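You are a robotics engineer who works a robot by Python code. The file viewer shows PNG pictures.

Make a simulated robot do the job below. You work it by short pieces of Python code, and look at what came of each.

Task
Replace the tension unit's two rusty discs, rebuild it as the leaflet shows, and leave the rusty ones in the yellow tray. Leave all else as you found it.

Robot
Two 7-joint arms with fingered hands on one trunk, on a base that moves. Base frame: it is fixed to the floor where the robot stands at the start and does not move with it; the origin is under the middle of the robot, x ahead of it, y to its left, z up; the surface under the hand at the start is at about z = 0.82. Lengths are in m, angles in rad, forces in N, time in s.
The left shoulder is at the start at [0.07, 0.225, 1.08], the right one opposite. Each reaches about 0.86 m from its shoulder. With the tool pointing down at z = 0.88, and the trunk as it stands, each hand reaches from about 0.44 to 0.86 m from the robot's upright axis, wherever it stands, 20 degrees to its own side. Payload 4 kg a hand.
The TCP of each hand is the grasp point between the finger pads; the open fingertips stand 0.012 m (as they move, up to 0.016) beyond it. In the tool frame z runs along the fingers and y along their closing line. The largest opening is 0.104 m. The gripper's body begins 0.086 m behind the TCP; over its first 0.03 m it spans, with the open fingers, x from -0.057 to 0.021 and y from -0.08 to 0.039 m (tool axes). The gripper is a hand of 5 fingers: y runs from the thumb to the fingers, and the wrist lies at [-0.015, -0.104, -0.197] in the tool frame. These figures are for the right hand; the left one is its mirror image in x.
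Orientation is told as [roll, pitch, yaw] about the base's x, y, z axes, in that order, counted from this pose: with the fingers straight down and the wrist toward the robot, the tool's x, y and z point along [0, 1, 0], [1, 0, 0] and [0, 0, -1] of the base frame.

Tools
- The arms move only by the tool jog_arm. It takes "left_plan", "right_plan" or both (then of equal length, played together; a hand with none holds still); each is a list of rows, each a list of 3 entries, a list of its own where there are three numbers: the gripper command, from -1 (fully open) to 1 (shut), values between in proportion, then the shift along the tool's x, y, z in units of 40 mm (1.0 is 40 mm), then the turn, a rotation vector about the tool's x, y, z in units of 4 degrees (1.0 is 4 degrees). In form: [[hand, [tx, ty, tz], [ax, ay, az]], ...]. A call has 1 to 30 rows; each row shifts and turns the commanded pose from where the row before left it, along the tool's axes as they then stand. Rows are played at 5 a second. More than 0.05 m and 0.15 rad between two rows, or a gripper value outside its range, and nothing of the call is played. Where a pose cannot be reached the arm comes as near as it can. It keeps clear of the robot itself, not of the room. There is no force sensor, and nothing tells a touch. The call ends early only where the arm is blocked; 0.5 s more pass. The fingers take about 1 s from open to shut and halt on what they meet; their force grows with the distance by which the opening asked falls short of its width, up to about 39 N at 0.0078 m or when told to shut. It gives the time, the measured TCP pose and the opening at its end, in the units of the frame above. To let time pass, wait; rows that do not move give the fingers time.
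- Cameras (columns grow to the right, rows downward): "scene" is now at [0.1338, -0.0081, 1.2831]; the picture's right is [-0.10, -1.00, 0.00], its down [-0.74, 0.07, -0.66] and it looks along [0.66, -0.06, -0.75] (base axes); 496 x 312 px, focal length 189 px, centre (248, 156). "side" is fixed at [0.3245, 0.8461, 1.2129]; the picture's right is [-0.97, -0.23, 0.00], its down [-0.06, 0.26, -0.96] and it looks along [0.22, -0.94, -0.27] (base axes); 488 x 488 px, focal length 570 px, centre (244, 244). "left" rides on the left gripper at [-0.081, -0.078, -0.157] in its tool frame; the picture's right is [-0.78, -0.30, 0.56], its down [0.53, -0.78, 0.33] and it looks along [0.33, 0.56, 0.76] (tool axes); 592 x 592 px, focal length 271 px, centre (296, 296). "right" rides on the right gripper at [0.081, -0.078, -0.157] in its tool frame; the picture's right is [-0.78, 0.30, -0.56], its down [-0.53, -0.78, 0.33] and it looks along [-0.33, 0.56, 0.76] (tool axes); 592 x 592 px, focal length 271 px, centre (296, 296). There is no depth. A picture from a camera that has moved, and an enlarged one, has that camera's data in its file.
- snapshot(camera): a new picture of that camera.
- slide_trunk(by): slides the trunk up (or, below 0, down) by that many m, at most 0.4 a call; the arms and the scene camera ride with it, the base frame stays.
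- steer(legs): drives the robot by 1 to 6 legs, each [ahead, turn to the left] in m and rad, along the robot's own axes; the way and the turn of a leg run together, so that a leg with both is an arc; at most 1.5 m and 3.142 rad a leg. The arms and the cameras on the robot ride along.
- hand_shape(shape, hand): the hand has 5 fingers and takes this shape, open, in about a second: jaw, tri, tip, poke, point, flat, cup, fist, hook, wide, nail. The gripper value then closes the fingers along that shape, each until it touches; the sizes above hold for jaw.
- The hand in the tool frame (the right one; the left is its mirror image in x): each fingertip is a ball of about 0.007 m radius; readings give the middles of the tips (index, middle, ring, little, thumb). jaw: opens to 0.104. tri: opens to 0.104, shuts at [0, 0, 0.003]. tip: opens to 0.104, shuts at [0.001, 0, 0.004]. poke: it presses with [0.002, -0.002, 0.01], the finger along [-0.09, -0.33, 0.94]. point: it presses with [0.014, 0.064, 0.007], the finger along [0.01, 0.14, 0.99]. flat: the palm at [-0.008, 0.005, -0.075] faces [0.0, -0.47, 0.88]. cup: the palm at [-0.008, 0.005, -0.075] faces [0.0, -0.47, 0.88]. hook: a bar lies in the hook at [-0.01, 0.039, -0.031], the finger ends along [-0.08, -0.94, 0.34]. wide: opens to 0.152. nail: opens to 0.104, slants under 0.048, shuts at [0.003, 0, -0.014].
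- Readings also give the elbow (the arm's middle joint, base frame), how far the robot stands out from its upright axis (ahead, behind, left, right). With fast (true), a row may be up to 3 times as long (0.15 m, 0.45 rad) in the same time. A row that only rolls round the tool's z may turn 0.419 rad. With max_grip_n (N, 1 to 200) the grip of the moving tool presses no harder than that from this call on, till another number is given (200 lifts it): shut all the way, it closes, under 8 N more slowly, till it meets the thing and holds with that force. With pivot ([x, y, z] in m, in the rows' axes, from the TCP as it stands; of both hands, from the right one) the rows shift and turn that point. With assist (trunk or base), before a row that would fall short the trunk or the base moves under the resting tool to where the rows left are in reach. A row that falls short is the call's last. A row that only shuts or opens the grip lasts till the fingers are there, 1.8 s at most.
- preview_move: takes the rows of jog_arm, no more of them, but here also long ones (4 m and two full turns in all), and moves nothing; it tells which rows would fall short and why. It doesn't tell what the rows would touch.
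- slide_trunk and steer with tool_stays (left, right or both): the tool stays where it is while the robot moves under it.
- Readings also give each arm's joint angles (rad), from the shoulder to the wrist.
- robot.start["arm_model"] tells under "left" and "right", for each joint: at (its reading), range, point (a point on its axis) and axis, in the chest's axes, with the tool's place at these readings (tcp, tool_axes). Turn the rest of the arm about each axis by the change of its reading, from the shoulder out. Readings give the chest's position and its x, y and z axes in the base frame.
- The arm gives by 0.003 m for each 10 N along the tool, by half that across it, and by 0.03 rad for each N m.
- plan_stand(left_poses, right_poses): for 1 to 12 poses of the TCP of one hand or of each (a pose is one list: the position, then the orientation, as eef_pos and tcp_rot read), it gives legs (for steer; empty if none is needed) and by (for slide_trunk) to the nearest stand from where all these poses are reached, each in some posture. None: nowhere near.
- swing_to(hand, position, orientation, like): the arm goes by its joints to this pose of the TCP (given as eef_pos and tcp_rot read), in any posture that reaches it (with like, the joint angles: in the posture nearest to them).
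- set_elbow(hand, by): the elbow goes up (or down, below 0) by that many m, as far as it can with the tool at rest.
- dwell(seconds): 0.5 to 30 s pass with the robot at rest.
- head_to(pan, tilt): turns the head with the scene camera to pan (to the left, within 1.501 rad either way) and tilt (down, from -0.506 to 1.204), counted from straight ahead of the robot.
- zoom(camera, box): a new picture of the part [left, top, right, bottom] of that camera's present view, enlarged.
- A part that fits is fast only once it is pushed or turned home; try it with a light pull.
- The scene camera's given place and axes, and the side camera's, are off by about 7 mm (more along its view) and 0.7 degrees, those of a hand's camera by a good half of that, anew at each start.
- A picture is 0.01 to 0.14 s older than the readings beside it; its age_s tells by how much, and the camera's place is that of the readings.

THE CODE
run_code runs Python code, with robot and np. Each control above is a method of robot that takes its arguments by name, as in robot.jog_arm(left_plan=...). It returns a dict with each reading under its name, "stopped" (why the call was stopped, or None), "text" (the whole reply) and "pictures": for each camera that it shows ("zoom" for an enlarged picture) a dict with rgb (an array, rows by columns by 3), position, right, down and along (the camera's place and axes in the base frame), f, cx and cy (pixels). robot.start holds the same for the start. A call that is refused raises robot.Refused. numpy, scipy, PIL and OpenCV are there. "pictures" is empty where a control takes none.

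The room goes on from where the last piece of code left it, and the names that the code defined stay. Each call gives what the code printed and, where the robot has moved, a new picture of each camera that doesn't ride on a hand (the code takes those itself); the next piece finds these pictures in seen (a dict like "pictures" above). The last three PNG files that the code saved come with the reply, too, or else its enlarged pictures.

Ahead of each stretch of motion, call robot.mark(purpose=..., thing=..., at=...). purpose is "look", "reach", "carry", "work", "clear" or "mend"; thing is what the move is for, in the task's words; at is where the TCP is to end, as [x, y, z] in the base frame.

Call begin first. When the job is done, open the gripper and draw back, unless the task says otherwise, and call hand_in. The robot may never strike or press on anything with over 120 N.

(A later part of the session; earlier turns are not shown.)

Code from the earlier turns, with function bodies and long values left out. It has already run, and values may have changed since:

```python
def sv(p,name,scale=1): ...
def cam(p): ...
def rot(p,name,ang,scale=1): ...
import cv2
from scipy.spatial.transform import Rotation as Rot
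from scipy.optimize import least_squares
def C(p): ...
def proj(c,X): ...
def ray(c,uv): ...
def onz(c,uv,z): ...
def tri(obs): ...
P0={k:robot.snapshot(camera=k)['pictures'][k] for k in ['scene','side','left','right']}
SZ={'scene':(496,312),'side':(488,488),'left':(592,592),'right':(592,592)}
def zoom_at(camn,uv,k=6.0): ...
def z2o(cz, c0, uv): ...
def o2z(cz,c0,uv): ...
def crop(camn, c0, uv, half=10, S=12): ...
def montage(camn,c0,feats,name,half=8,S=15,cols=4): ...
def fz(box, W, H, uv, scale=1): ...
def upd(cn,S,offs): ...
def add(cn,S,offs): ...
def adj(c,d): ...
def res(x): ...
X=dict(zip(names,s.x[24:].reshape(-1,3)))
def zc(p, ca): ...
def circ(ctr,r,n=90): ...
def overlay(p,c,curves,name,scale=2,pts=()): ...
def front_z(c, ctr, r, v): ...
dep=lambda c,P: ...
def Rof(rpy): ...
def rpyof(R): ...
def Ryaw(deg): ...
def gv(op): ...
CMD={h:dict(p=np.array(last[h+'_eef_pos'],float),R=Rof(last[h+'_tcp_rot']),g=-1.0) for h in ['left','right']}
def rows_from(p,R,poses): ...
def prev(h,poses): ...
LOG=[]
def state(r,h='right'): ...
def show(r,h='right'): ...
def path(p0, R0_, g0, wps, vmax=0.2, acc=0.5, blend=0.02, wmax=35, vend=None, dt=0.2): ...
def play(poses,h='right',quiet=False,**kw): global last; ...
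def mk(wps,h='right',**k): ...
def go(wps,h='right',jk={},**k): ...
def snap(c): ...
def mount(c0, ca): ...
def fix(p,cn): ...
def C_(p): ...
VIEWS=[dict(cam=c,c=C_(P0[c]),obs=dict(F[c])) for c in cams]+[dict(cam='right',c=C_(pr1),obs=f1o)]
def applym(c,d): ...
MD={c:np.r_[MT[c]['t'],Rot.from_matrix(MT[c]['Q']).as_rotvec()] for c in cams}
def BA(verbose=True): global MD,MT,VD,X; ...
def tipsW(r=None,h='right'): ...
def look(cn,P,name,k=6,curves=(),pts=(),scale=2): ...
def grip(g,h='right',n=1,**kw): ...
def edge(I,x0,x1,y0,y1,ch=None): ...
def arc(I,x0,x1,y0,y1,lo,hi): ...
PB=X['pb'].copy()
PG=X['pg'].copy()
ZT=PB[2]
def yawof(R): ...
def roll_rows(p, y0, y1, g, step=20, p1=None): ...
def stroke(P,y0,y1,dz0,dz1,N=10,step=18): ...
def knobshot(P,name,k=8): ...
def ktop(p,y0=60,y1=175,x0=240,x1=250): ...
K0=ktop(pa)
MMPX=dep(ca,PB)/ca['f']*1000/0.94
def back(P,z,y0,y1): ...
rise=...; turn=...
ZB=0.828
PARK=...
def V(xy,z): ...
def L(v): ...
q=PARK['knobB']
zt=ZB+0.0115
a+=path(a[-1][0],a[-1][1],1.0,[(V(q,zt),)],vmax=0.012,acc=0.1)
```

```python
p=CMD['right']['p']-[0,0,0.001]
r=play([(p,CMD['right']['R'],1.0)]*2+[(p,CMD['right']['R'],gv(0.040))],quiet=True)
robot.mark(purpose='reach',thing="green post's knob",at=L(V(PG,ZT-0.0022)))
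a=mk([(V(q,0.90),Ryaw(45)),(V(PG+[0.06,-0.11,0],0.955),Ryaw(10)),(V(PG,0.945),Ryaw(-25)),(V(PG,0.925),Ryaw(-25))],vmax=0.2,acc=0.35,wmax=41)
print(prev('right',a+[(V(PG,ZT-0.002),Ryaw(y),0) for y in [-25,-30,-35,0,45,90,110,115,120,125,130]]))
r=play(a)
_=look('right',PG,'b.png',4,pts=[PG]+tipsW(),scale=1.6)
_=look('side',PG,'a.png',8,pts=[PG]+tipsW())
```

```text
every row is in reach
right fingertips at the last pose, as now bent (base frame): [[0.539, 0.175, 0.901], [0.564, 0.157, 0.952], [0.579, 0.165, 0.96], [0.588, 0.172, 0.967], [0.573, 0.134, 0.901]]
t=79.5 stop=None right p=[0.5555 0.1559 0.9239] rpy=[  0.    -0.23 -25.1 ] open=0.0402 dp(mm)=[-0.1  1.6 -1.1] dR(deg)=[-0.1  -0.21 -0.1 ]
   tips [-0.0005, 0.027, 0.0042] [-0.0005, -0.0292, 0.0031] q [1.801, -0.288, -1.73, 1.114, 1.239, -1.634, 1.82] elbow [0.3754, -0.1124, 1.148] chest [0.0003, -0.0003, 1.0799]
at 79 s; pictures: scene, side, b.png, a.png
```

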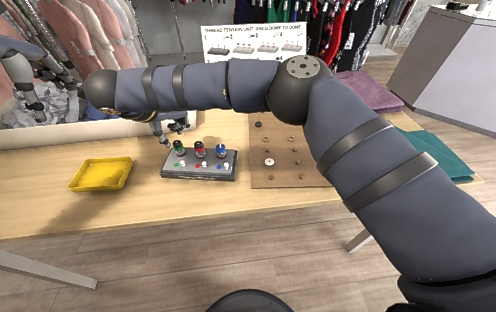

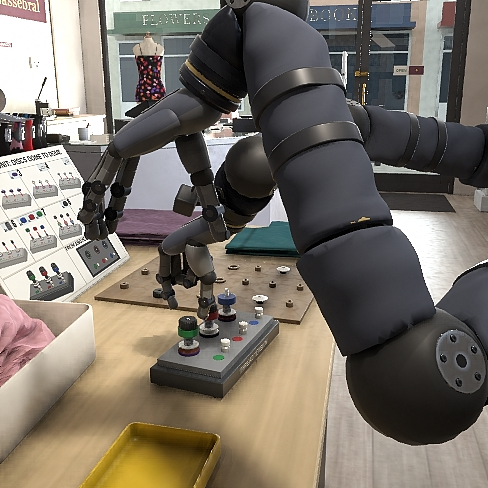

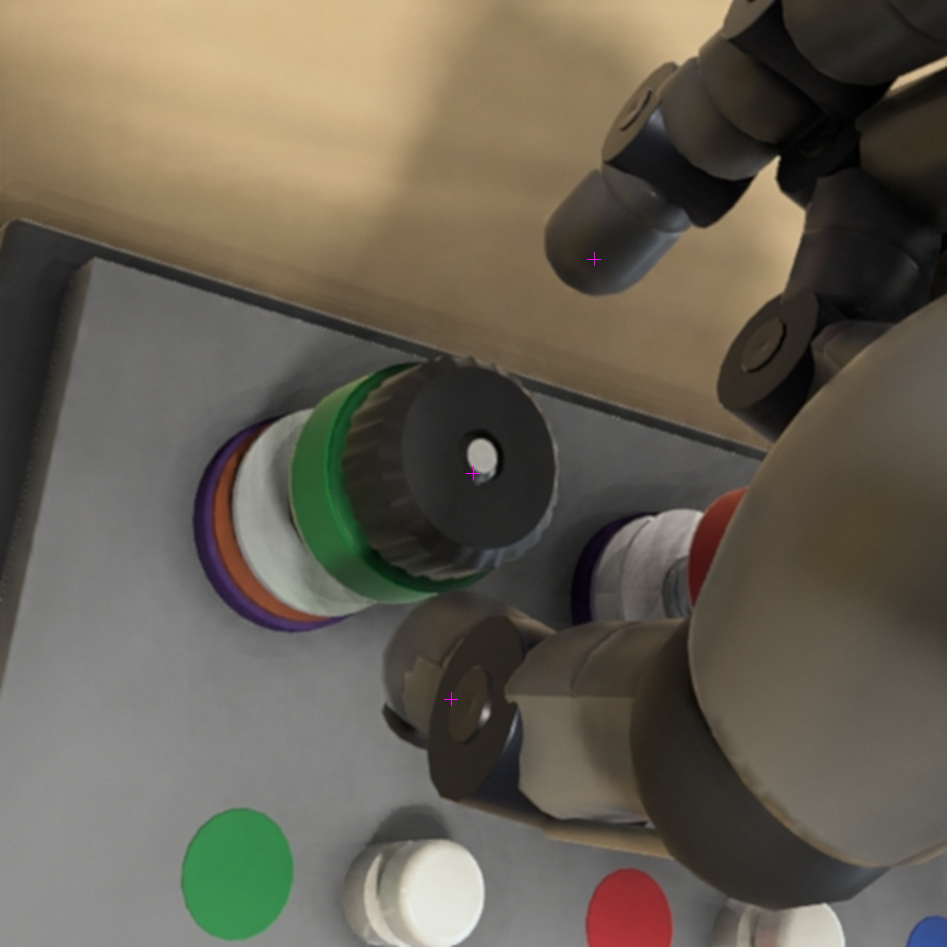

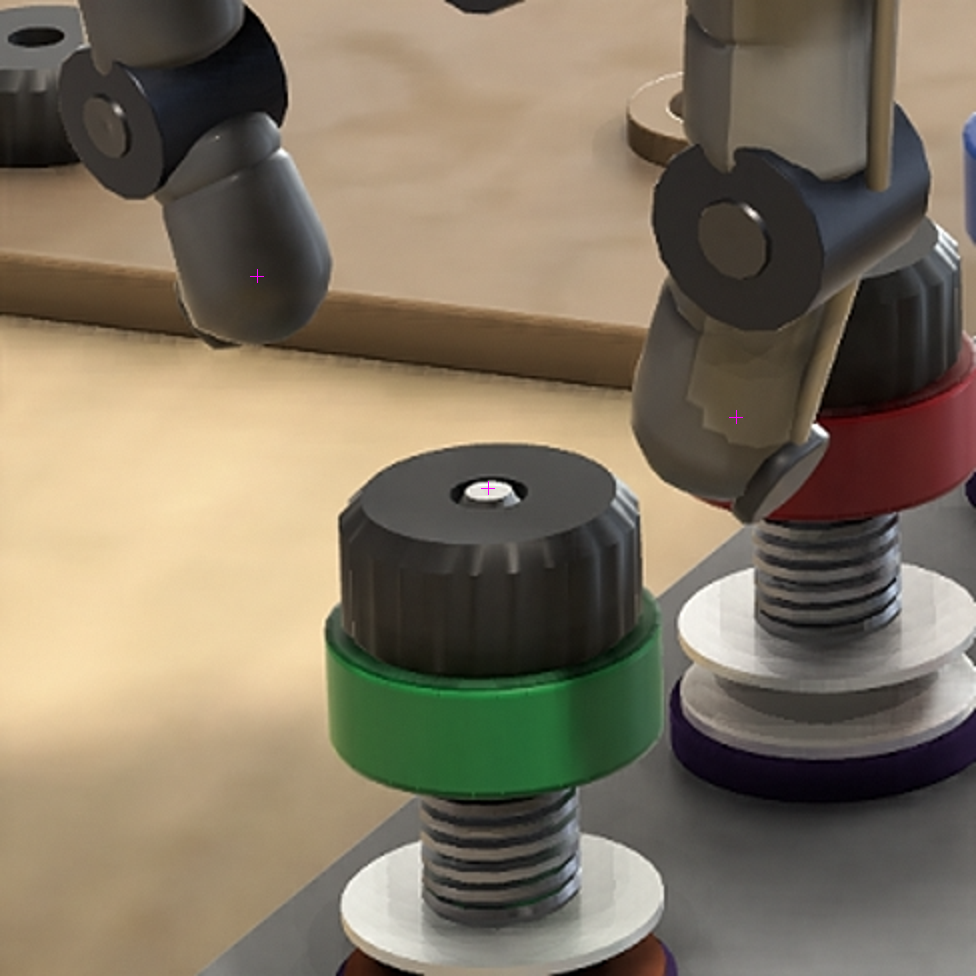

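```python
def spot(cn,P,k=6,thr=None):
    # centre of the bright post top near P in the camera's own pixels
    p0=snap(cn); c0=fix(p0,cn); uv=proj(c0,P); p=zoom_at(cn,uv,k); cz=fix(p,cn)
    I=np.asarray(p['rgb']).astype(float).mean(2); u=proj(cz,P); rad=0.002*cz['f']/dep(cz,P)
    yy,xx=np.mgrid[:I.shape[0],:I.shape[1]]; m=np.hypot(xx+.5-u[0],yy+.5-u[1])<rad*2.6
    t=0.8*np.percentile(I[m],95); n,lab,st,ce=cv2.connectedComponentsWithStats(((I>t)&m).astype(np.uint8)); j=1+st[1:,4].argmax()
    uvz=ce[j]+.5; W=onz(cz,uvz,P[2]); return W,p0,z2o(C(p),C(p0),uvz)
def toolof(p): # TCP implied by the picture's camera place
    c=C_(p); Rc=C_(P0['right']); Rt0=Rof(robot.start['right_tcp_rot']); pt0=np.array(robot.start['right_eef_pos'])
    R=c['R'].T@Rc['R']@Rt0; return c['pos']-R@(Rt0.T@(Rc['pos']-pt0)),R
W,p_,uv=spot('right',PG); print((W-PG)*1000, toolof(p_)[0],CMD['right']['p'],p_['age_s'])
last=robot.dwell(seconds=0.5); show(last)
W,p_,uv=spot('right',PG); print((W-PG)*1000, toolof(p_)[0],CMD['right']['p'])
```

```text
[ 2.10236098 -1.37986237  0.        ] [0.55625364 0.15507335 0.92539592] [0.55563424 0.15425743 0.925     ] 0.098
t=80.0 stop=None right p=[0.5556 0.156  0.9237] rpy=[  0.    -0.23 -25.1 ] open=0.0402 dp(mm)=[-0.   1.7 -1.3] dR(deg)=[-0.1  -0.21 -0.1 ]
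   tips [-0.0005, 0.027, 0.0042] [-0.0005, -0.0292, 0.0031] q [1.801, -0.288, -1.73, 1.114, 1.239, -1.632, 1.819] elbow [0.3754, -0.1124, 1.148] chest [0.0004, -0.0003, 1.0798]
[ 1.75498447 -1.32553678  0.        ] [0.55634395 0.15521713 0.92508699] [0.55563424 0.15425743 0.925     ]
at 80 s; pictures: scene, side, 246_zoom.png, 249_zoom.png
```

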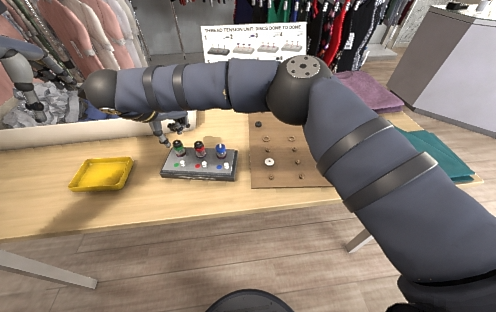

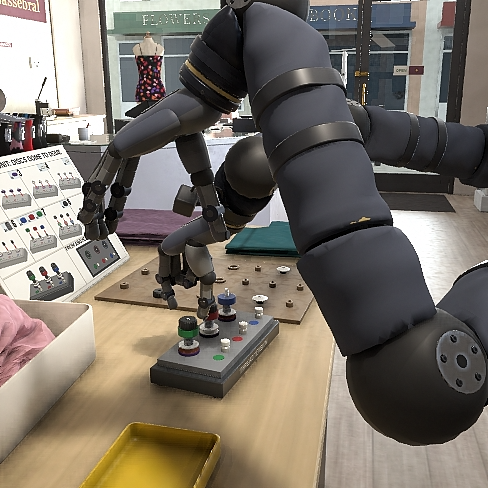

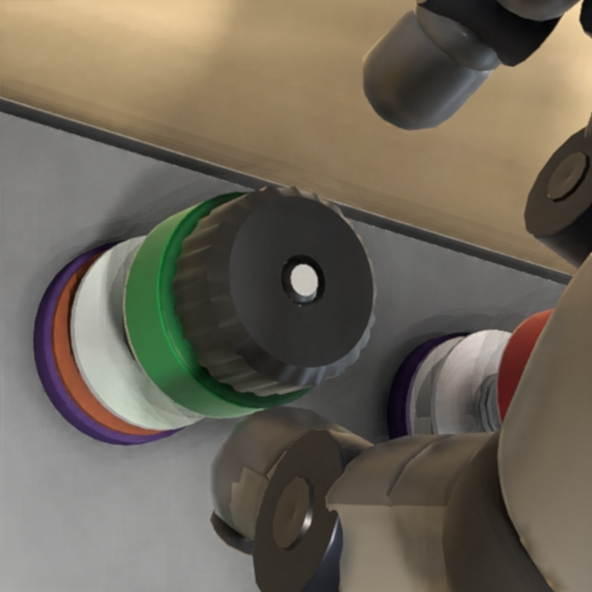

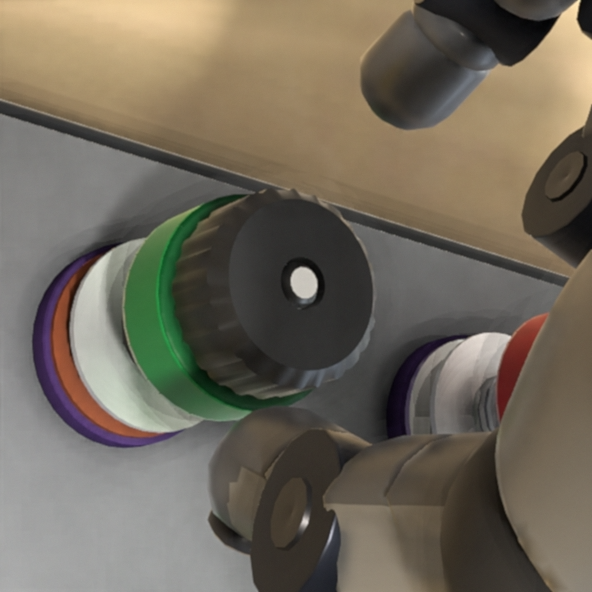

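```python
def fitcirc3(c,pts,z):
    W=np.array([onz(c,q,z) for q in pts])[:,:2]
    A_=np.c_[2*W,np.ones(len(W))]; s=np.linalg.lstsq(A_,(W**2).sum(1),rcond=None)[0]; ctr=s[:2]; r=np.sqrt(s[2]+ctr@ctr)
    return np.r_[ctr,z],r,np.std(np.linalg.norm(W-ctr,axis=1))
def detect(cn,k,p0,c0):
    P=X[k]; uv=proj(c0,P); W,H=SZ[cn]
    if not(12<uv[0]<W-12 and 12<uv[1]<H-12) or dep(c0,P)<0.05: return None
    p=zoom_at(cn,uv,6); cz=dict(C(p),pos=c0['pos'],R=c0['R']); I=np.asarray(p['rgb']).astype(float); u=proj(cz,P); s=cz['f']/dep(cz,P)
    yy,xx=np.mgrid[:I.shape[0],:I.shape[1]]; d=np.hypot(xx+.5-u[0],yy+.5-u[1])/s
    if k[0]=='d':
        ch={'g':1,'r':0,'b':2}[k[1]]; o=[i for i in range(3) if i!=ch]; f=I[...,ch]-I[...,o].mean(2); m=d<0.014; core=np.median(f[d<0.003])
        if core<20: return None
        B_=(f>(core+np.percentile(f[m],15))/2)&m; r0=(0.0068,0.0085); tol=0.00015
    else:
        g=I.mean(2); m=d<0.006; B_=(g>0.78*np.percentile(g[m],97))&m; r0=(0.0016,0.0024); tol=0.00012
    B_=cv2.morphologyEx(B_.astype(np.uint8),cv2.MORPH_OPEN,np.ones((3,3),np.uint8))
    cs,_=cv2.findContours(B_,cv2.RETR_EXTERNAL,cv2.CHAIN_APPROX_NONE)
    if not cs: return None
    cn_=max(cs,key=cv2.contourArea)[:,0,:]+.5
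    if len(cn_)<12: return None
    ctr,r,sd=fitcirc3(cz,cn_,P[2])
    if not(r0[0]<r<r0[1]) or sd>tol: 
        if DBG: print('rej',k,round(r*1000,2),round(sd*1000,2))
        return None
    return proj(c0,ctr)
DBG=True
HV=[]
def handfix(h='right',keys=('pg','pr','pb','dg','dr','db'),extra={},keep=True):
    p0=snap(h); c0=fix(p0,h); obs={k:detect(h,k,p0,c0) for k in keys}; obs={k:v for k,v in obs.items() if v is not None}; obs.update(extra)
    def res(d):
        c=adj(c0,d); return np.r_[np.concatenate([(proj(c,X[k])-obs[k])/0.15 for k in obs]+[[]]),d[:3]/0.001,d[3:]/0.003]
    s=least_squares(res,np.zeros(6),x_scale=0.001); c=adj(c0,s.x)
    if keep: HV.append(dict(cam=h,c=C_(p0),obs=obs,cmd=(CMD[h]['p'].copy(),CMD[h]['R'].copy()),read=state(last,h),fit=c))
    if DBG: print('handfix',list(obs),'shift',np.round(s.x*1000,2),'res',np.round(s.fun[:-6]*.15,2))
    return c,p0
c,p0=handfix()
def intool(c,pose): return pose[1].T@(c['pos']-pose[0]), np.degrees(Rot.from_matrix(c['R']@pose[1]).as_rotvec())
print('now vs cmd',intool(c,HV[-1]['cmd']),'vs read',intool(c,HV[-1]['read']))
for i,r_ in [(3,robot.start),(4,LOG[0][4])]:
    cc=applym(adj(VIEWS[i]['c'],VD[i]),MD['right']); print(i,intool(cc,state(r_)))
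cc=applym(adj(VIEWS[5]['c'],VD[5]),MD['right']); r_=[l for l in LOG if abs(l[0]-12.5)<.01][0]; print(5,intool(cc,state(r_[4])))
```

```text
rej pr 6.73 1.11
rej pb 5.97 1.86
handfix ['pg', 'dg', 'dr', 'db'] shift [-1.4   0.79  0.11  2.28  2.37  0.86] res [ 0.05 -0.01 -0.05  0.07 -0.04  0.02  0.03 -0.07]
now vs cmd (array([ 0.08728183, -0.08474148, -0.15494607]), array([  38.61742713,  -38.28786306, -143.44990951])) vs read (array([ 0.08557684, -0.08349119, -0.15658129]), array([  38.48747757,  -38.00825188, -143.40210558]))
3 (array([ 0.08544122, -0.0829908 , -0.15522349]), array([  38.59012245,  -38.19878572, -143.4410467 ]))
4 (array([ 0.0861268 , -0.08316426, -0.15550259]), array([  38.59867022,  -38.5185419 , -143.38325548]))
5 (array([ 0.08422085, -0.08297498, -0.15477892]), array([  38.60983637,  -38.24483459, -143.39904834]))
at 80 s; pictures: 255_zoom.png, 256_zoom.png, 257_zoom.png
```

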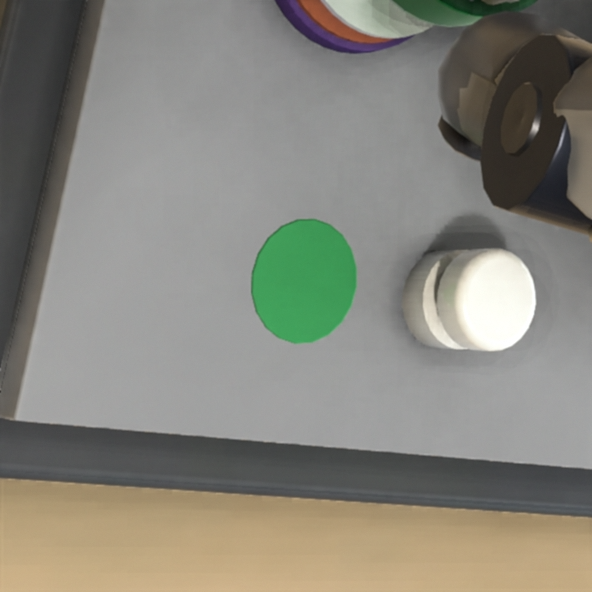

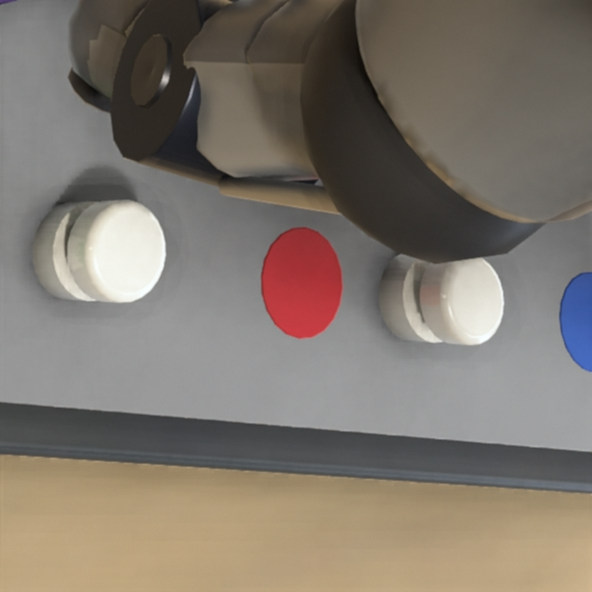

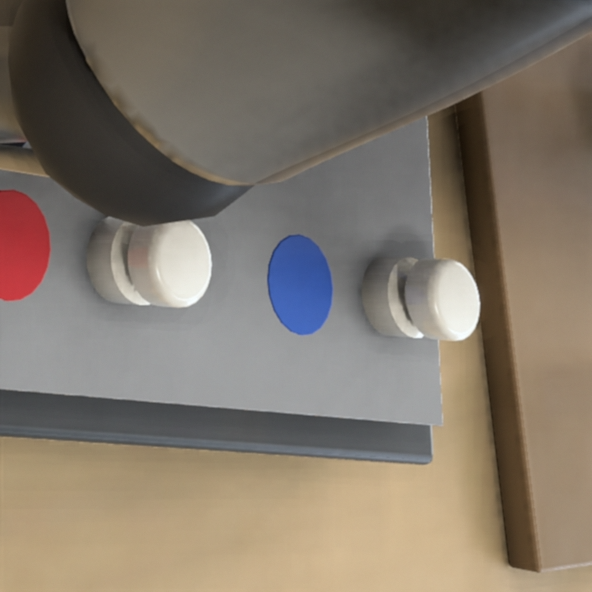

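```python
MTOOL={'right':(np.array([0.0853,-0.0832,-0.1554]),Rot.from_rotvec(np.radians([38.57,-38.24,-143.41])).as_matrix())}
def tool_vis(c,h='right'):
    t,Q=MTOOL[h]; R=c['R'].T@Q; return c['pos']-R@t,R
pg_=V(PG,ZT-0.0022)
print(prev('right',[(pg_,Ryaw(y),0) for y in [-25,-30,-35,-40,-45,-50,-55,-60]]))
print(prev('right',[(pg_,Ryaw(y),0) for y in [-25,0,30,60,90,120,125,130,135,140,145,150]]))
r=go([(pg_,Ryaw(-35))],vmax=0.04,acc=0.15)
DBG=False
def clearpngs(name='z.png'):
    pass
c,p0=handfix(); tv,Rv=tool_vis(c); print('vis-cmd',np.round((tv-CMD['right']['p'])*1000,1))
pa2,ca2=knobshot(PG,'a.png')
```

```text
right hand would fall short: row 5, 6, 7, 8 (row 5: the arm would meet the robot's body; short by 0.0 m and 0.087 rad; no clear posture reaches the last pose from here; it does with the tool turned by [0.244, -0.07, 0.0] rad about the base axes; with assist the robot looks for a place from which the rows are in reach)
right fingertips at the last pose, as now bent (base frame): [[0.569, 0.131, 0.899], [0.546, 0.154, 0.951], [0.53, 0.148, 0.958], [0.52, 0.144, 0.965], [0.541, 0.179, 0.9]]
right hand would fall short: row 9, 10, 11, 12 (row 9: the arm is stretched; short by 0.001 m and 0.122 rad; no clear posture reaches the last pose from here; it does with the base 0.1 m ahead and 0.0 to the left; it does with the tool turned by [0.454, -0.262, 0.0] rad about the base axes; with assist the robot looks for a place from which the rows are in reach)
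right fingertips at the last pose, as now bent (base frame): [[0.532, 0.168, 0.899], [0.563, 0.16, 0.951], [0.574, 0.173, 0.958], [0.58, 0.182, 0.965], [0.58, 0.141, 0.9]]
t=81.0 stop=None right p=[0.5553 0.1548 0.9028] rpy=[  0.06   0.11 -35.12] open=0.0402 dp(mm)=[-0.3  0.5 -1.2] dR(deg)=[ 0.11  0.06 -0.12]
   tips [-0.0005, 0.027, 0.0042] [-0.0005, -0.0292, 0.0031] q [1.717, -0.347, -1.698, 1.009, 1.18, -1.735, 1.925] elbow [0.371, -0.0931, 1.1217] chest [0.0003, 0.001, 1.078]
vis-cmd [-1.1  1.1 -0.7]
at 81 s; pictures: scene, side, a.png
```

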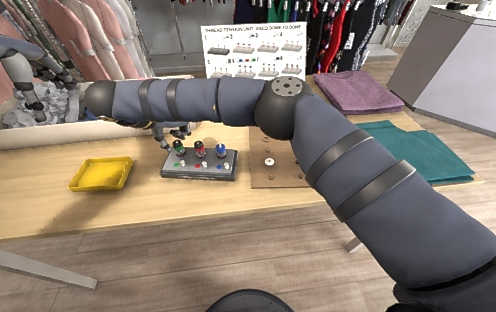

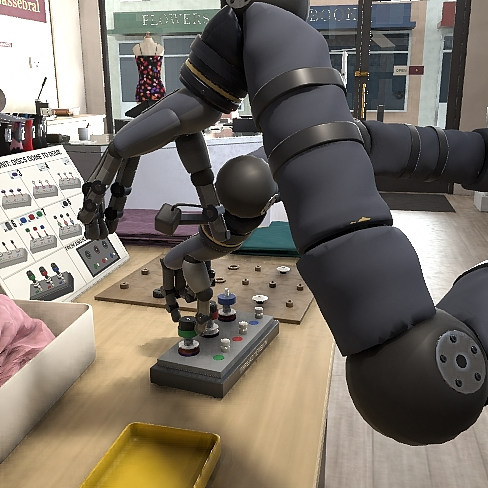

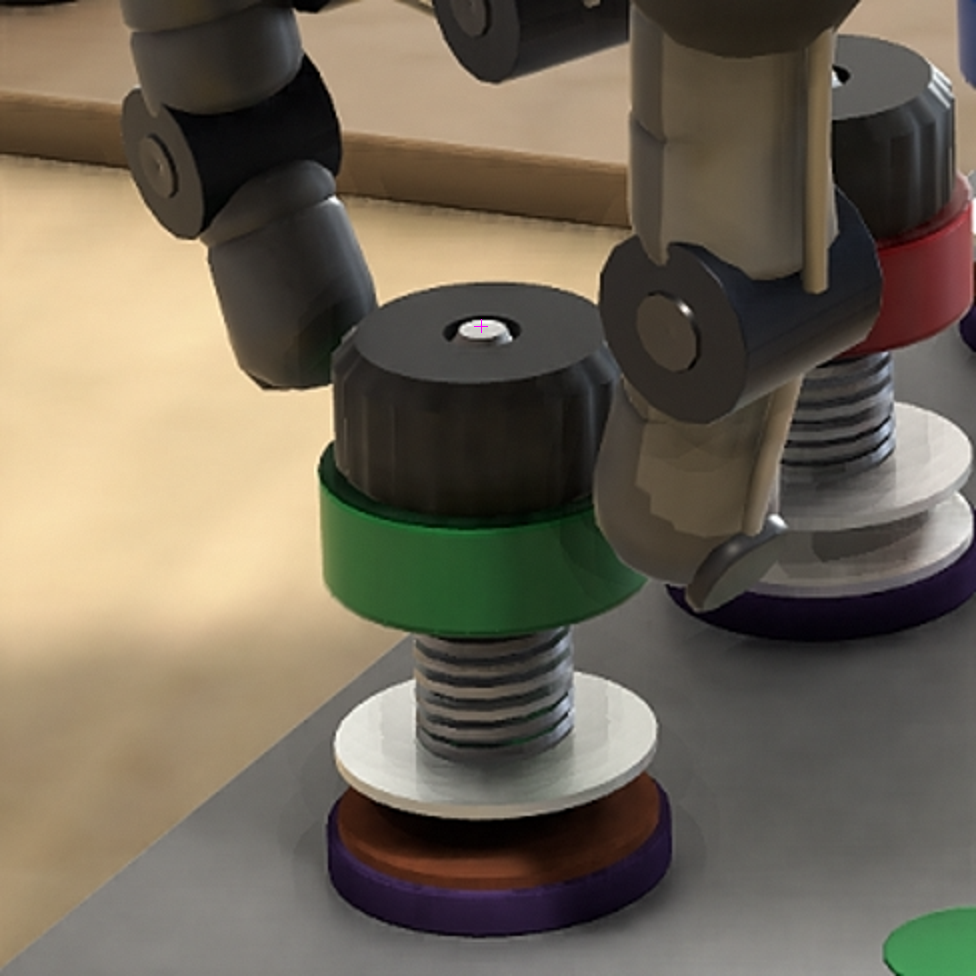

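```python
K0g=ktop(pa2); MMG=dep(ca2,PG)/ca2['f']*1000/0.925; print(K0g,MMG)
robot.mark(purpose='work',thing="unscrew the green post's knob",at=L(V(PG,ZT+0.002)))
r=stroke(PG,-35,126,0.001,0.0014,N=12,step=17)
pe,ce=knobshot(PG,'a.png')
```

```text
141.02987012987012 0.1863790629279244
t=85.4 stop=None right p=[0.5547 0.1548 0.9042] rpy=[ -0.17  -0.46 125.71] open=0.0197 dp(mm)=[-0.9  0.5 -1.2] dR(deg)=[ 0.47  0.13 -0.29]
   tips [0.0013, 0.0153, 0.0041] [0.0029, -0.0172, 0.0032] q [1.571, -0.311, -1.386, 0.386, 2.053, -1.583, -1.475] elbow [0.3777, -0.1066, 1.0813] chest [0.0002, 0.0007, 1.0785]
at 85 s; pictures: scene, side, a.png
```

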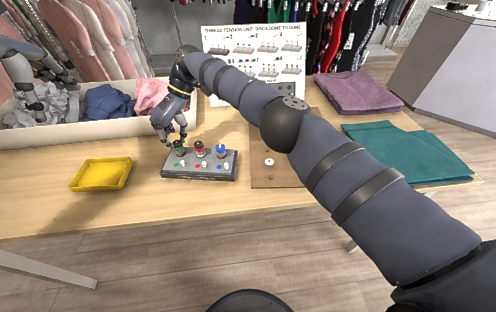

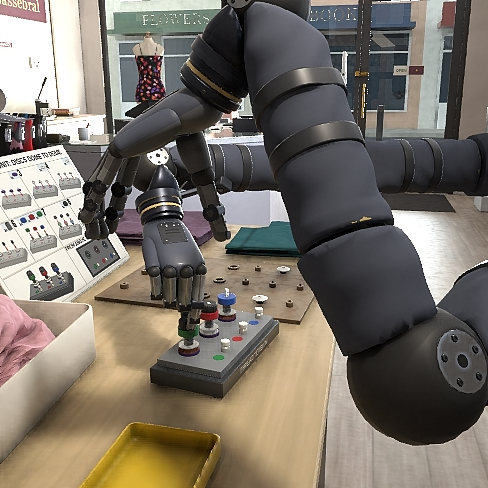

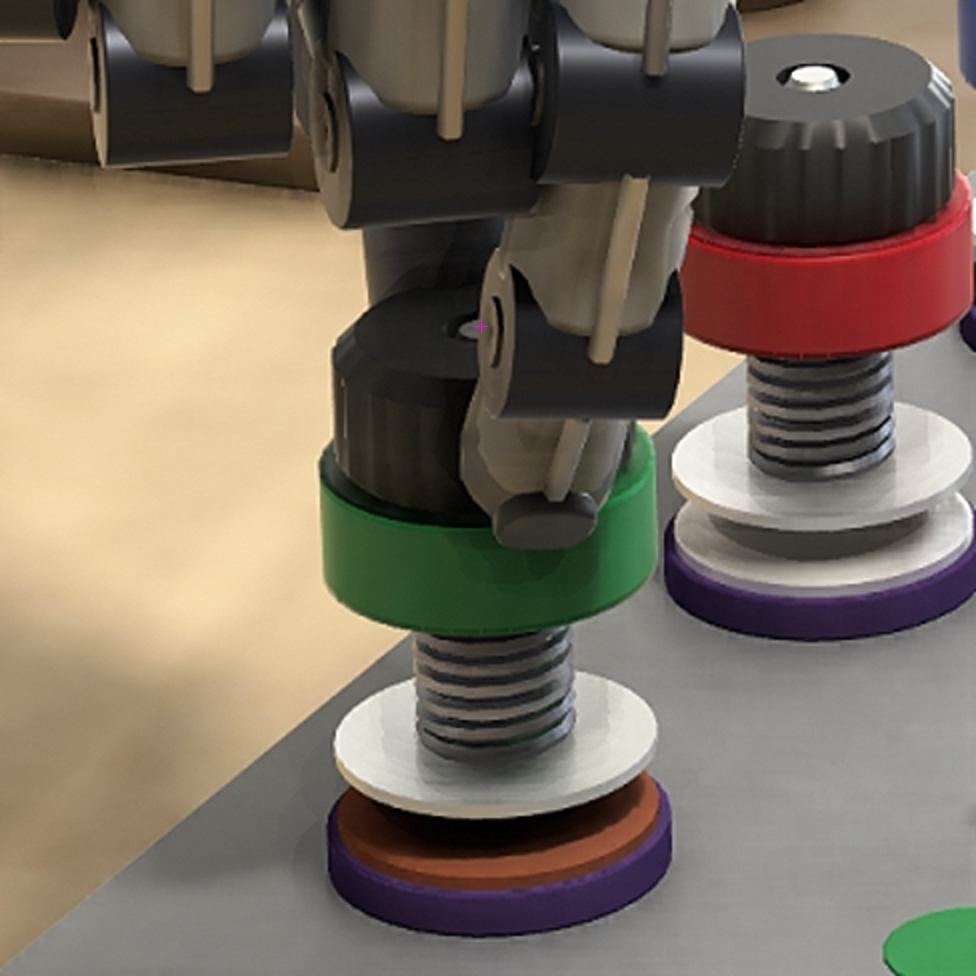

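```python
turn=161
def kshoulder(p): return ktop(p,60,185,174,178)
print(kshoulder(pe)); S1=kshoulder(pe)
for i in range(7):
    back(PG,ZT-0.0017+turn/360e3,126,-36)
    pe,ce=knobshot(PG,'b.png'); rise=(K0g-ktop(pe))*MMG
    print('turn',turn,'expected',round(turn/360,2),'rise',round(rise,2))
    if abs(rise-turn/360)>0.3: break
    r=stroke(PG,-36,126,0.0005,0.0016,N=10,step=17); turn+=162
    pe,ce=knobshot(PG,'a.png'); ex=(S1-kshoulder(pe))*MMG+161/360; print('   end',turn,round(ex,2),round(turn/360,2))
    if r['stopped'] or ex-turn/360>0.35: break
```

```text
Traceback (most recent call last):
  File "code35", line 4, in <module>
    print(kshoulder(pe)); S1=kshoulder(pe)
          ~~~~~~~~~^^^^
  File "code35", line 3, in kshoulder
    def kshoulder(p): return ktop(p,60,185,174,178)
                             ~~~~^^^^^^^^^^^^^^^^^^
  File "code26", line 6, in ktop
    i=idx[-1]; hi=g[i-2,0]; lo=g[i+4,0]
      ~~~^^^^
IndexError: list index out of range
at 85 s; pictures: none, as the robot has not moved
```

```python
def kshoulder(p):
    g=np.asarray(p['rgb']).astype(float)[115:190,170:176,0]; hi=g[:6].mean(0); lo=g[-4:].mean(0)
    return 115+((g-lo)/(hi-lo)).clip(0,1).round().sum(0).mean()
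S1=kshoulder(pe); print(S1)
for i in range(7):
    back(PG,ZT-0.0017+turn/360e3,126,-36)
    pe,ce=knobshot(PG,'b.png'); rise=(K0g-ktop(pe))*MMG
    print('turn',turn,'expected',round(turn/360,2),'rise',round(rise,2))
    if abs(rise-turn/360)>0.3: break
    r=stroke(PG,-36,126,0.0005,0.0016,N=10,step=17); turn+=162
    pe,ce=knobshot(PG,'a.png'); ex=(S1-kshoulder(pe))*MMG+161/360; print('   end',turn,round(ex,2),round(turn/360,2))
    if r['stopped'] or ex-turn/360>0.45: break
```

```text
165.5
turn 161 expected 0.45 rise 0.44
t=93.3 stop=None right p=[0.5567 0.1537 0.9049] rpy=[ -0.29   0.   125.99] open=0.0186 dp(mm)=[ 1.1 -0.6 -1.7] dR(deg)=[ 0.17 -0.23 -0.01]
   tips [-0.0005, 0.0164, 0.0041] [0.0031, -0.0175, 0.0027] q [1.571, -0.305, -1.412, 0.398, 2.068, -1.573, -1.48] elbow [0.3779, -0.1094, 1.085] chest [0.0002, 0.0009, 1.0835]
   end 323 0.76 0.9
turn 323 expected 0.9 rise 0.82
t=101.3 stop=None right p=[0.5551 0.1532 0.9064] rpy=[ -0.34  -0.17 126.05] open=0.0191 dp(mm)=[-0.5 -1.1 -0.6] dR(deg)=[ 0.34 -0.18  0.05]
   tips [0.0008, 0.0161, 0.0038] [0.0036, -0.018, 0.0033] q [1.573, -0.305, -1.386, 0.398, 2.047, -1.585, -1.475] elbow [0.3783, -0.1062, 1.0832] chest [-0.0012, -0.0008, 1.0805]
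   end 485 1.29 1.35
turn 485 expected 1.35 rise 1.26
t=109.3 stop=None right p=[0.5549 0.1544 0.9065] rpy=[ -0.17  -0.57 125.94] open=0.0173 dp(mm)=[-0.7  0.1 -1. ] dR(deg)=[ 0.56  0.2  -0.06]
   tips [-0.0003, 0.015, 0.0039] [0.0025, -0.0181, 0.003] q [1.581, -0.311, -1.428, 0.38, 2.1, -1.578, -1.487] elbow [0.378, -0.1061, 1.087] chest [-0.0001, -0.0009, 1.0805]
   end 647 1.63 1.8
turn 647 expected 1.8 rise 1.69
t=117.3 stop=None right p=[0.5553 0.1549 0.9061] rpy=[ -0.17  -0.57 126.11] open=0.0187 dp(mm)=[-0.3  0.6 -1.8] dR(deg)=[0.56 0.2  0.11]
   tips [0.0013, 0.0156, 0.0039] [0.0039, -0.0186, 0.0032] q [1.574, -0.323, -1.377, 0.363, 2.044, -1.593, -1.489] elbow [0.3763, -0.1004, 1.0826] chest [-0.0005, -0.0007, 1.0791]
   end 809 2.25 2.25
turn 809 expected 2.25 rise 2.09
t=125.3 stop=None right p=[0.5541 0.1541 0.9067] rpy=[  0.34  -0.46 125.88] open=0.016 dp(mm)=[-1.5 -0.2 -1.7] dR(deg)=[ 0.17  0.55 -0.12]
   tips [-0.0001, 0.0149, 0.0038] [0.0023, -0.0192, 0.003] q [1.583, -0.333, -1.424, 0.339, 2.094, -1.595, -1.497] elbow [0.3736, -0.1004, 1.0891] chest [-0.0005, -0.0, 1.0821]
   end 971 2.68 2.7
turn 971 expected 2.7 rise 2.57
t=133.4 stop=None right p=[0.5559 0.1546 0.9065] rpy=[-6.0000e-02 -4.0000e-01  1.2582e+02] open=0.0199 dp(mm)=[ 0.3  0.3 -2.3] dR(deg)=[ 0.36  0.19 -0.18]
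   tips [0.0005, 0.0153, 0.0037] [0.0028, -0.0193, 0.0027] q [1.576, -0.323, -1.381, 0.363, 2.049, -1.592, -1.484] elbow [0.3754, -0.104, 1.085] chest [0.0003, -0.0005, 1.0804]
   end 1133 3.15 3.15
turn 1133 expected 3.15 rise 2.94
t=141.4 stop=None right p=[0.5555 0.1541 0.9077] rpy=[  0.34  -0.29 125.94] open=0.0184 dp(mm)=[-0.1 -0.2 -1.6] dR(deg)=[ 0.03  0.45 -0.06]
   tips [0.0009, 0.0153, 0.0043] [0.0031, -0.0199, 0.0036] q [1.578, -0.328, -1.375, 0.351, 2.042, -1.604, -1.489] elbow [0.3741, -0.0989, 1.0864] chest [0.0003, 0.002, 1.0795]
   end 1295 3.52 3.6
at 141 s; pictures: scene, side, b.png, a.png
```

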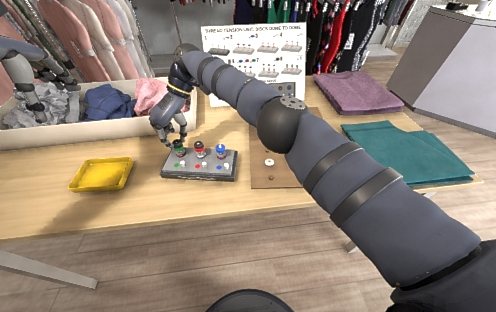

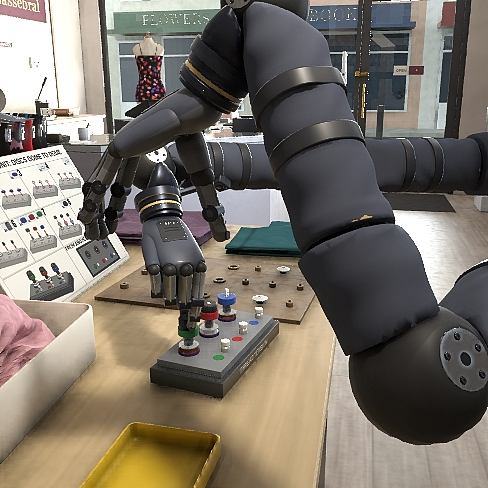

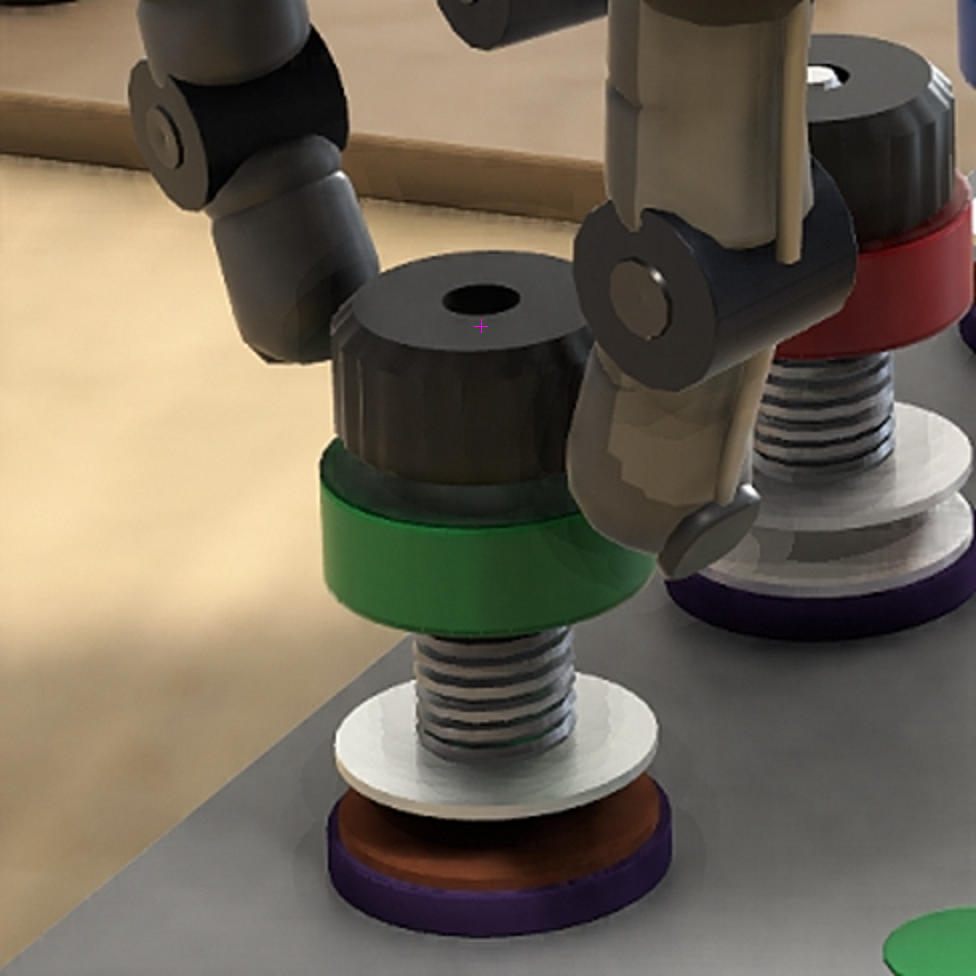

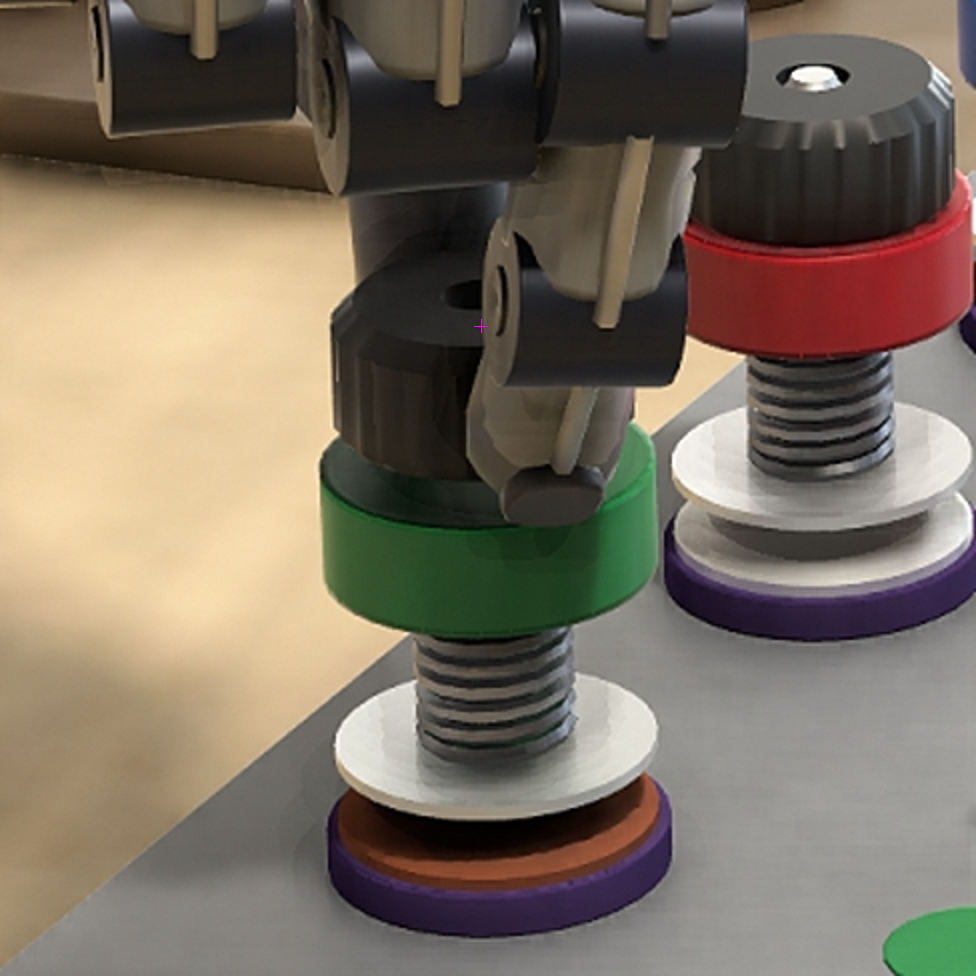

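```python
for i in range(2):
    back(PG,ZT-0.0019+turn/360e3,126,-36)
    pe,ce=knobshot(PG,'b.png'); rise=(K0g-ktop(pe))*MMG
    print('turn',turn,'rise',round(rise,2))
    r=stroke(PG,-36,126,0.0005,0.0024,N=10,step=17); turn+=162
    pe,ce=knobshot(PG,'a.png'); ex=(S1-kshoulder(pe))*MMG+161/360; print('   end',turn,round(ex,2),round(turn/360,2))
    if r['stopped'] or ex-turn/360>0.3: break
```

```text
turn 1295 rise 3.41
t=149.3 stop=None right p=[0.554  0.1536 0.9076] rpy=[-6.0000e-02 -5.2000e-01  1.2565e+02] open=0.0174 dp(mm)=[-1.6 -0.7 -2.7] dR(deg)=[ 0.45  0.26 -0.35]
   tips [-0.0002, 0.0147, 0.0041] [0.002, -0.0192, 0.0031] q [1.585, -0.302, -1.435, 0.4, 2.107, -1.573, -1.471] elbow [0.3801, -0.1087, 1.0871] chest [-0.0011, 0.0007, 1.0796]
   end 1457 3.9 4.05
turn 1457 rise 3.77
t=157.3 stop=None right p=[0.5539 0.1533 0.9099] rpy=[ -0.29  -0.23 126.11] open=0.0195 dp(mm)=[-1.7 -1.  -0.9] dR(deg)=[ 0.35 -0.1   0.11]
   tips [0.0015, 0.0154, 0.0047] [0.003, -0.0191, 0.0034] q [1.587, -0.312, -1.419, 0.386, 2.087, -1.585, -1.48] elbow [0.3789, -0.1064, 1.0895] chest [-0.0005, -0.0004, 1.0797]
   end 1619 6.04 4.5
at 157 s; pictures: scene, side, b.png, a.png
```

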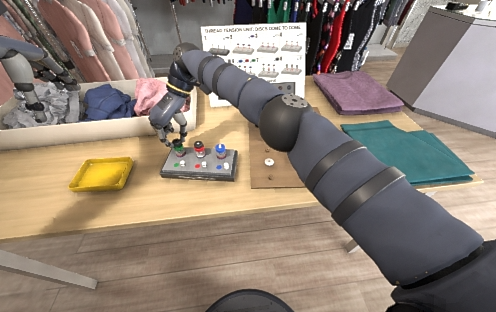

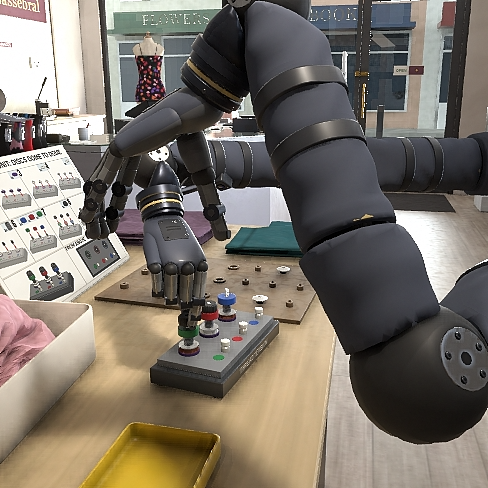

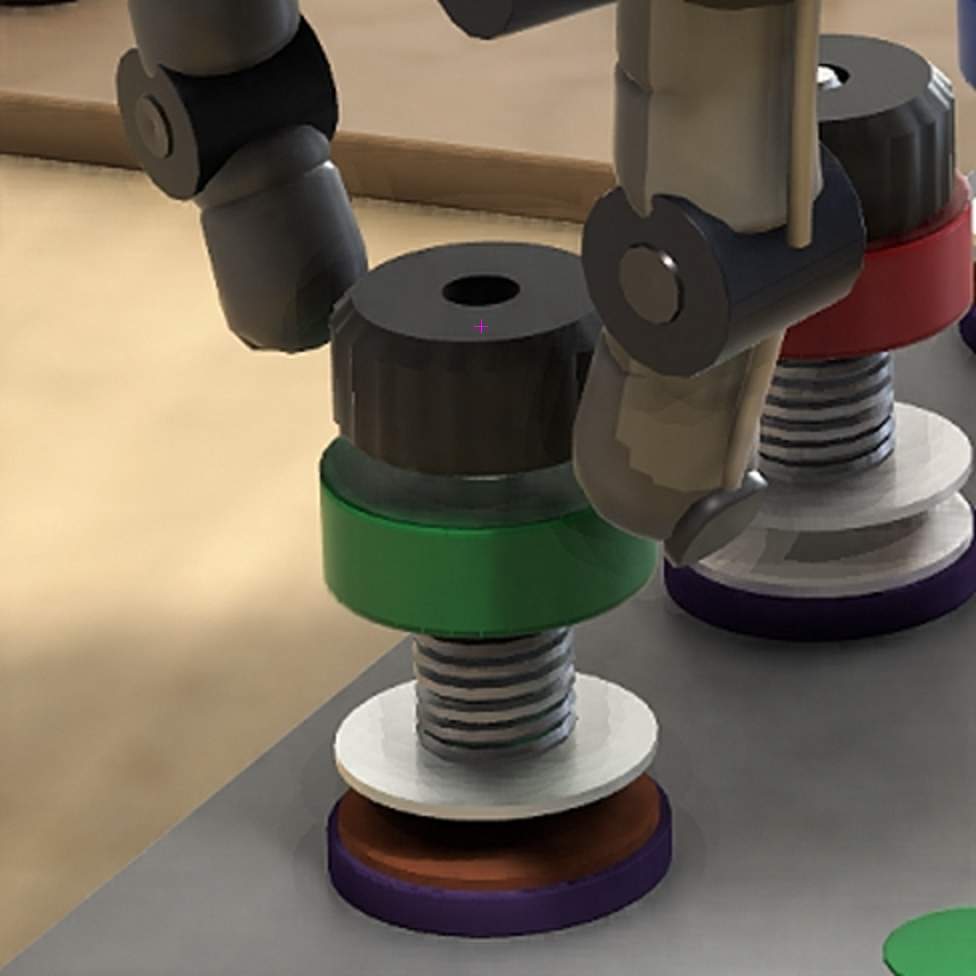

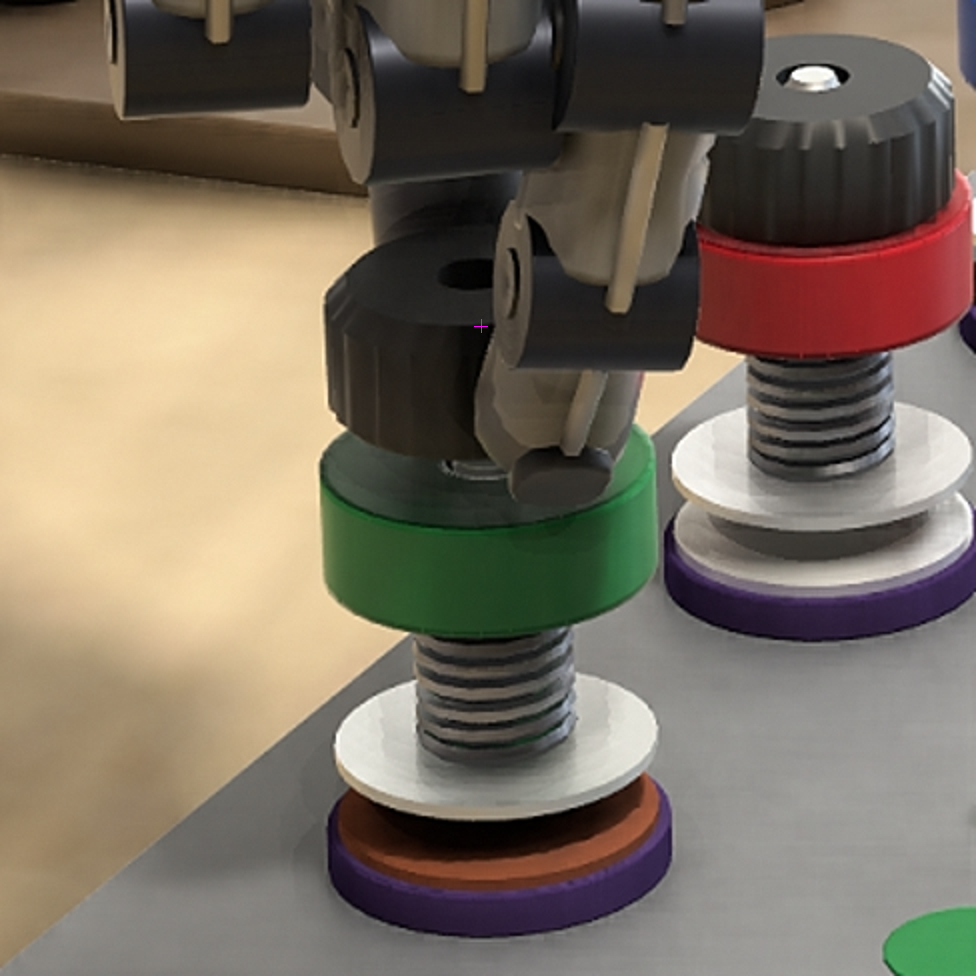

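```python
def cat(a,wps,**k): return a+path(a[-1][0],a[-1][1],a[-1][2],wps,**k)
def hold(a,g,n=1): return a+[(a[-1][0],a[-1][1],g)]*n
q=PARK['knobG']; zt=ZB+0.0105
robot.mark(purpose='carry',thing="green post's knob to the board",at=L(V(q,zt)))
a=mk([(V(PG,0.926),)],vmax=0.04,acc=0.15)
a=cat(a,[(V(PG+[0.02,-0.05,0],0.942),Ryaw(105)),(V(q+[-0.01,0.03],0.90),Ryaw(45)),(V(q,0.865),Ryaw(35)),(V(q,zt+0.004),Ryaw(35))],vmax=0.2,acc=0.3,wmax=41)
a=cat(a,[(V(q,zt),)],vmax=0.012,acc=0.1)
print(len(a),prev('right',a))
r=play(a)
_=look('side',V(q,ZB+0.005),'a.png',8,curves=[circ(V(q,ZB),0.013,40),circ(V(PARK['knobB'],ZB),0.013,40)])
```

```text
22 every row is in reach
right fingertips at the last pose, as now bent (base frame): [[0.706, -0.165, 0.834], [0.698, -0.183, 0.896], [0.705, -0.198, 0.903], [0.711, -0.208, 0.908], [0.677, -0.183, 0.835]]
t=162.2 stop=None right p=[ 0.6949 -0.1757  0.8403] rpy=[ 0.   -0.46 34.72] open=0.0192 dp(mm)=[-0.1 -0.7  1.8] dR(deg)=[ 0.26 -0.38 -0.28]
   tips [0.0013, 0.0163, 0.0037] [0.0014, -0.0183, 0.0033] q [1.545, 0.625, -1.682, 1.211, 1.613, -0.791, -0.026] elbow [0.3498, -0.4027, 1.0754] chest [0.001, 0.0002, 1.0846]
at 162 s; pictures: scene, side, a.png
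```

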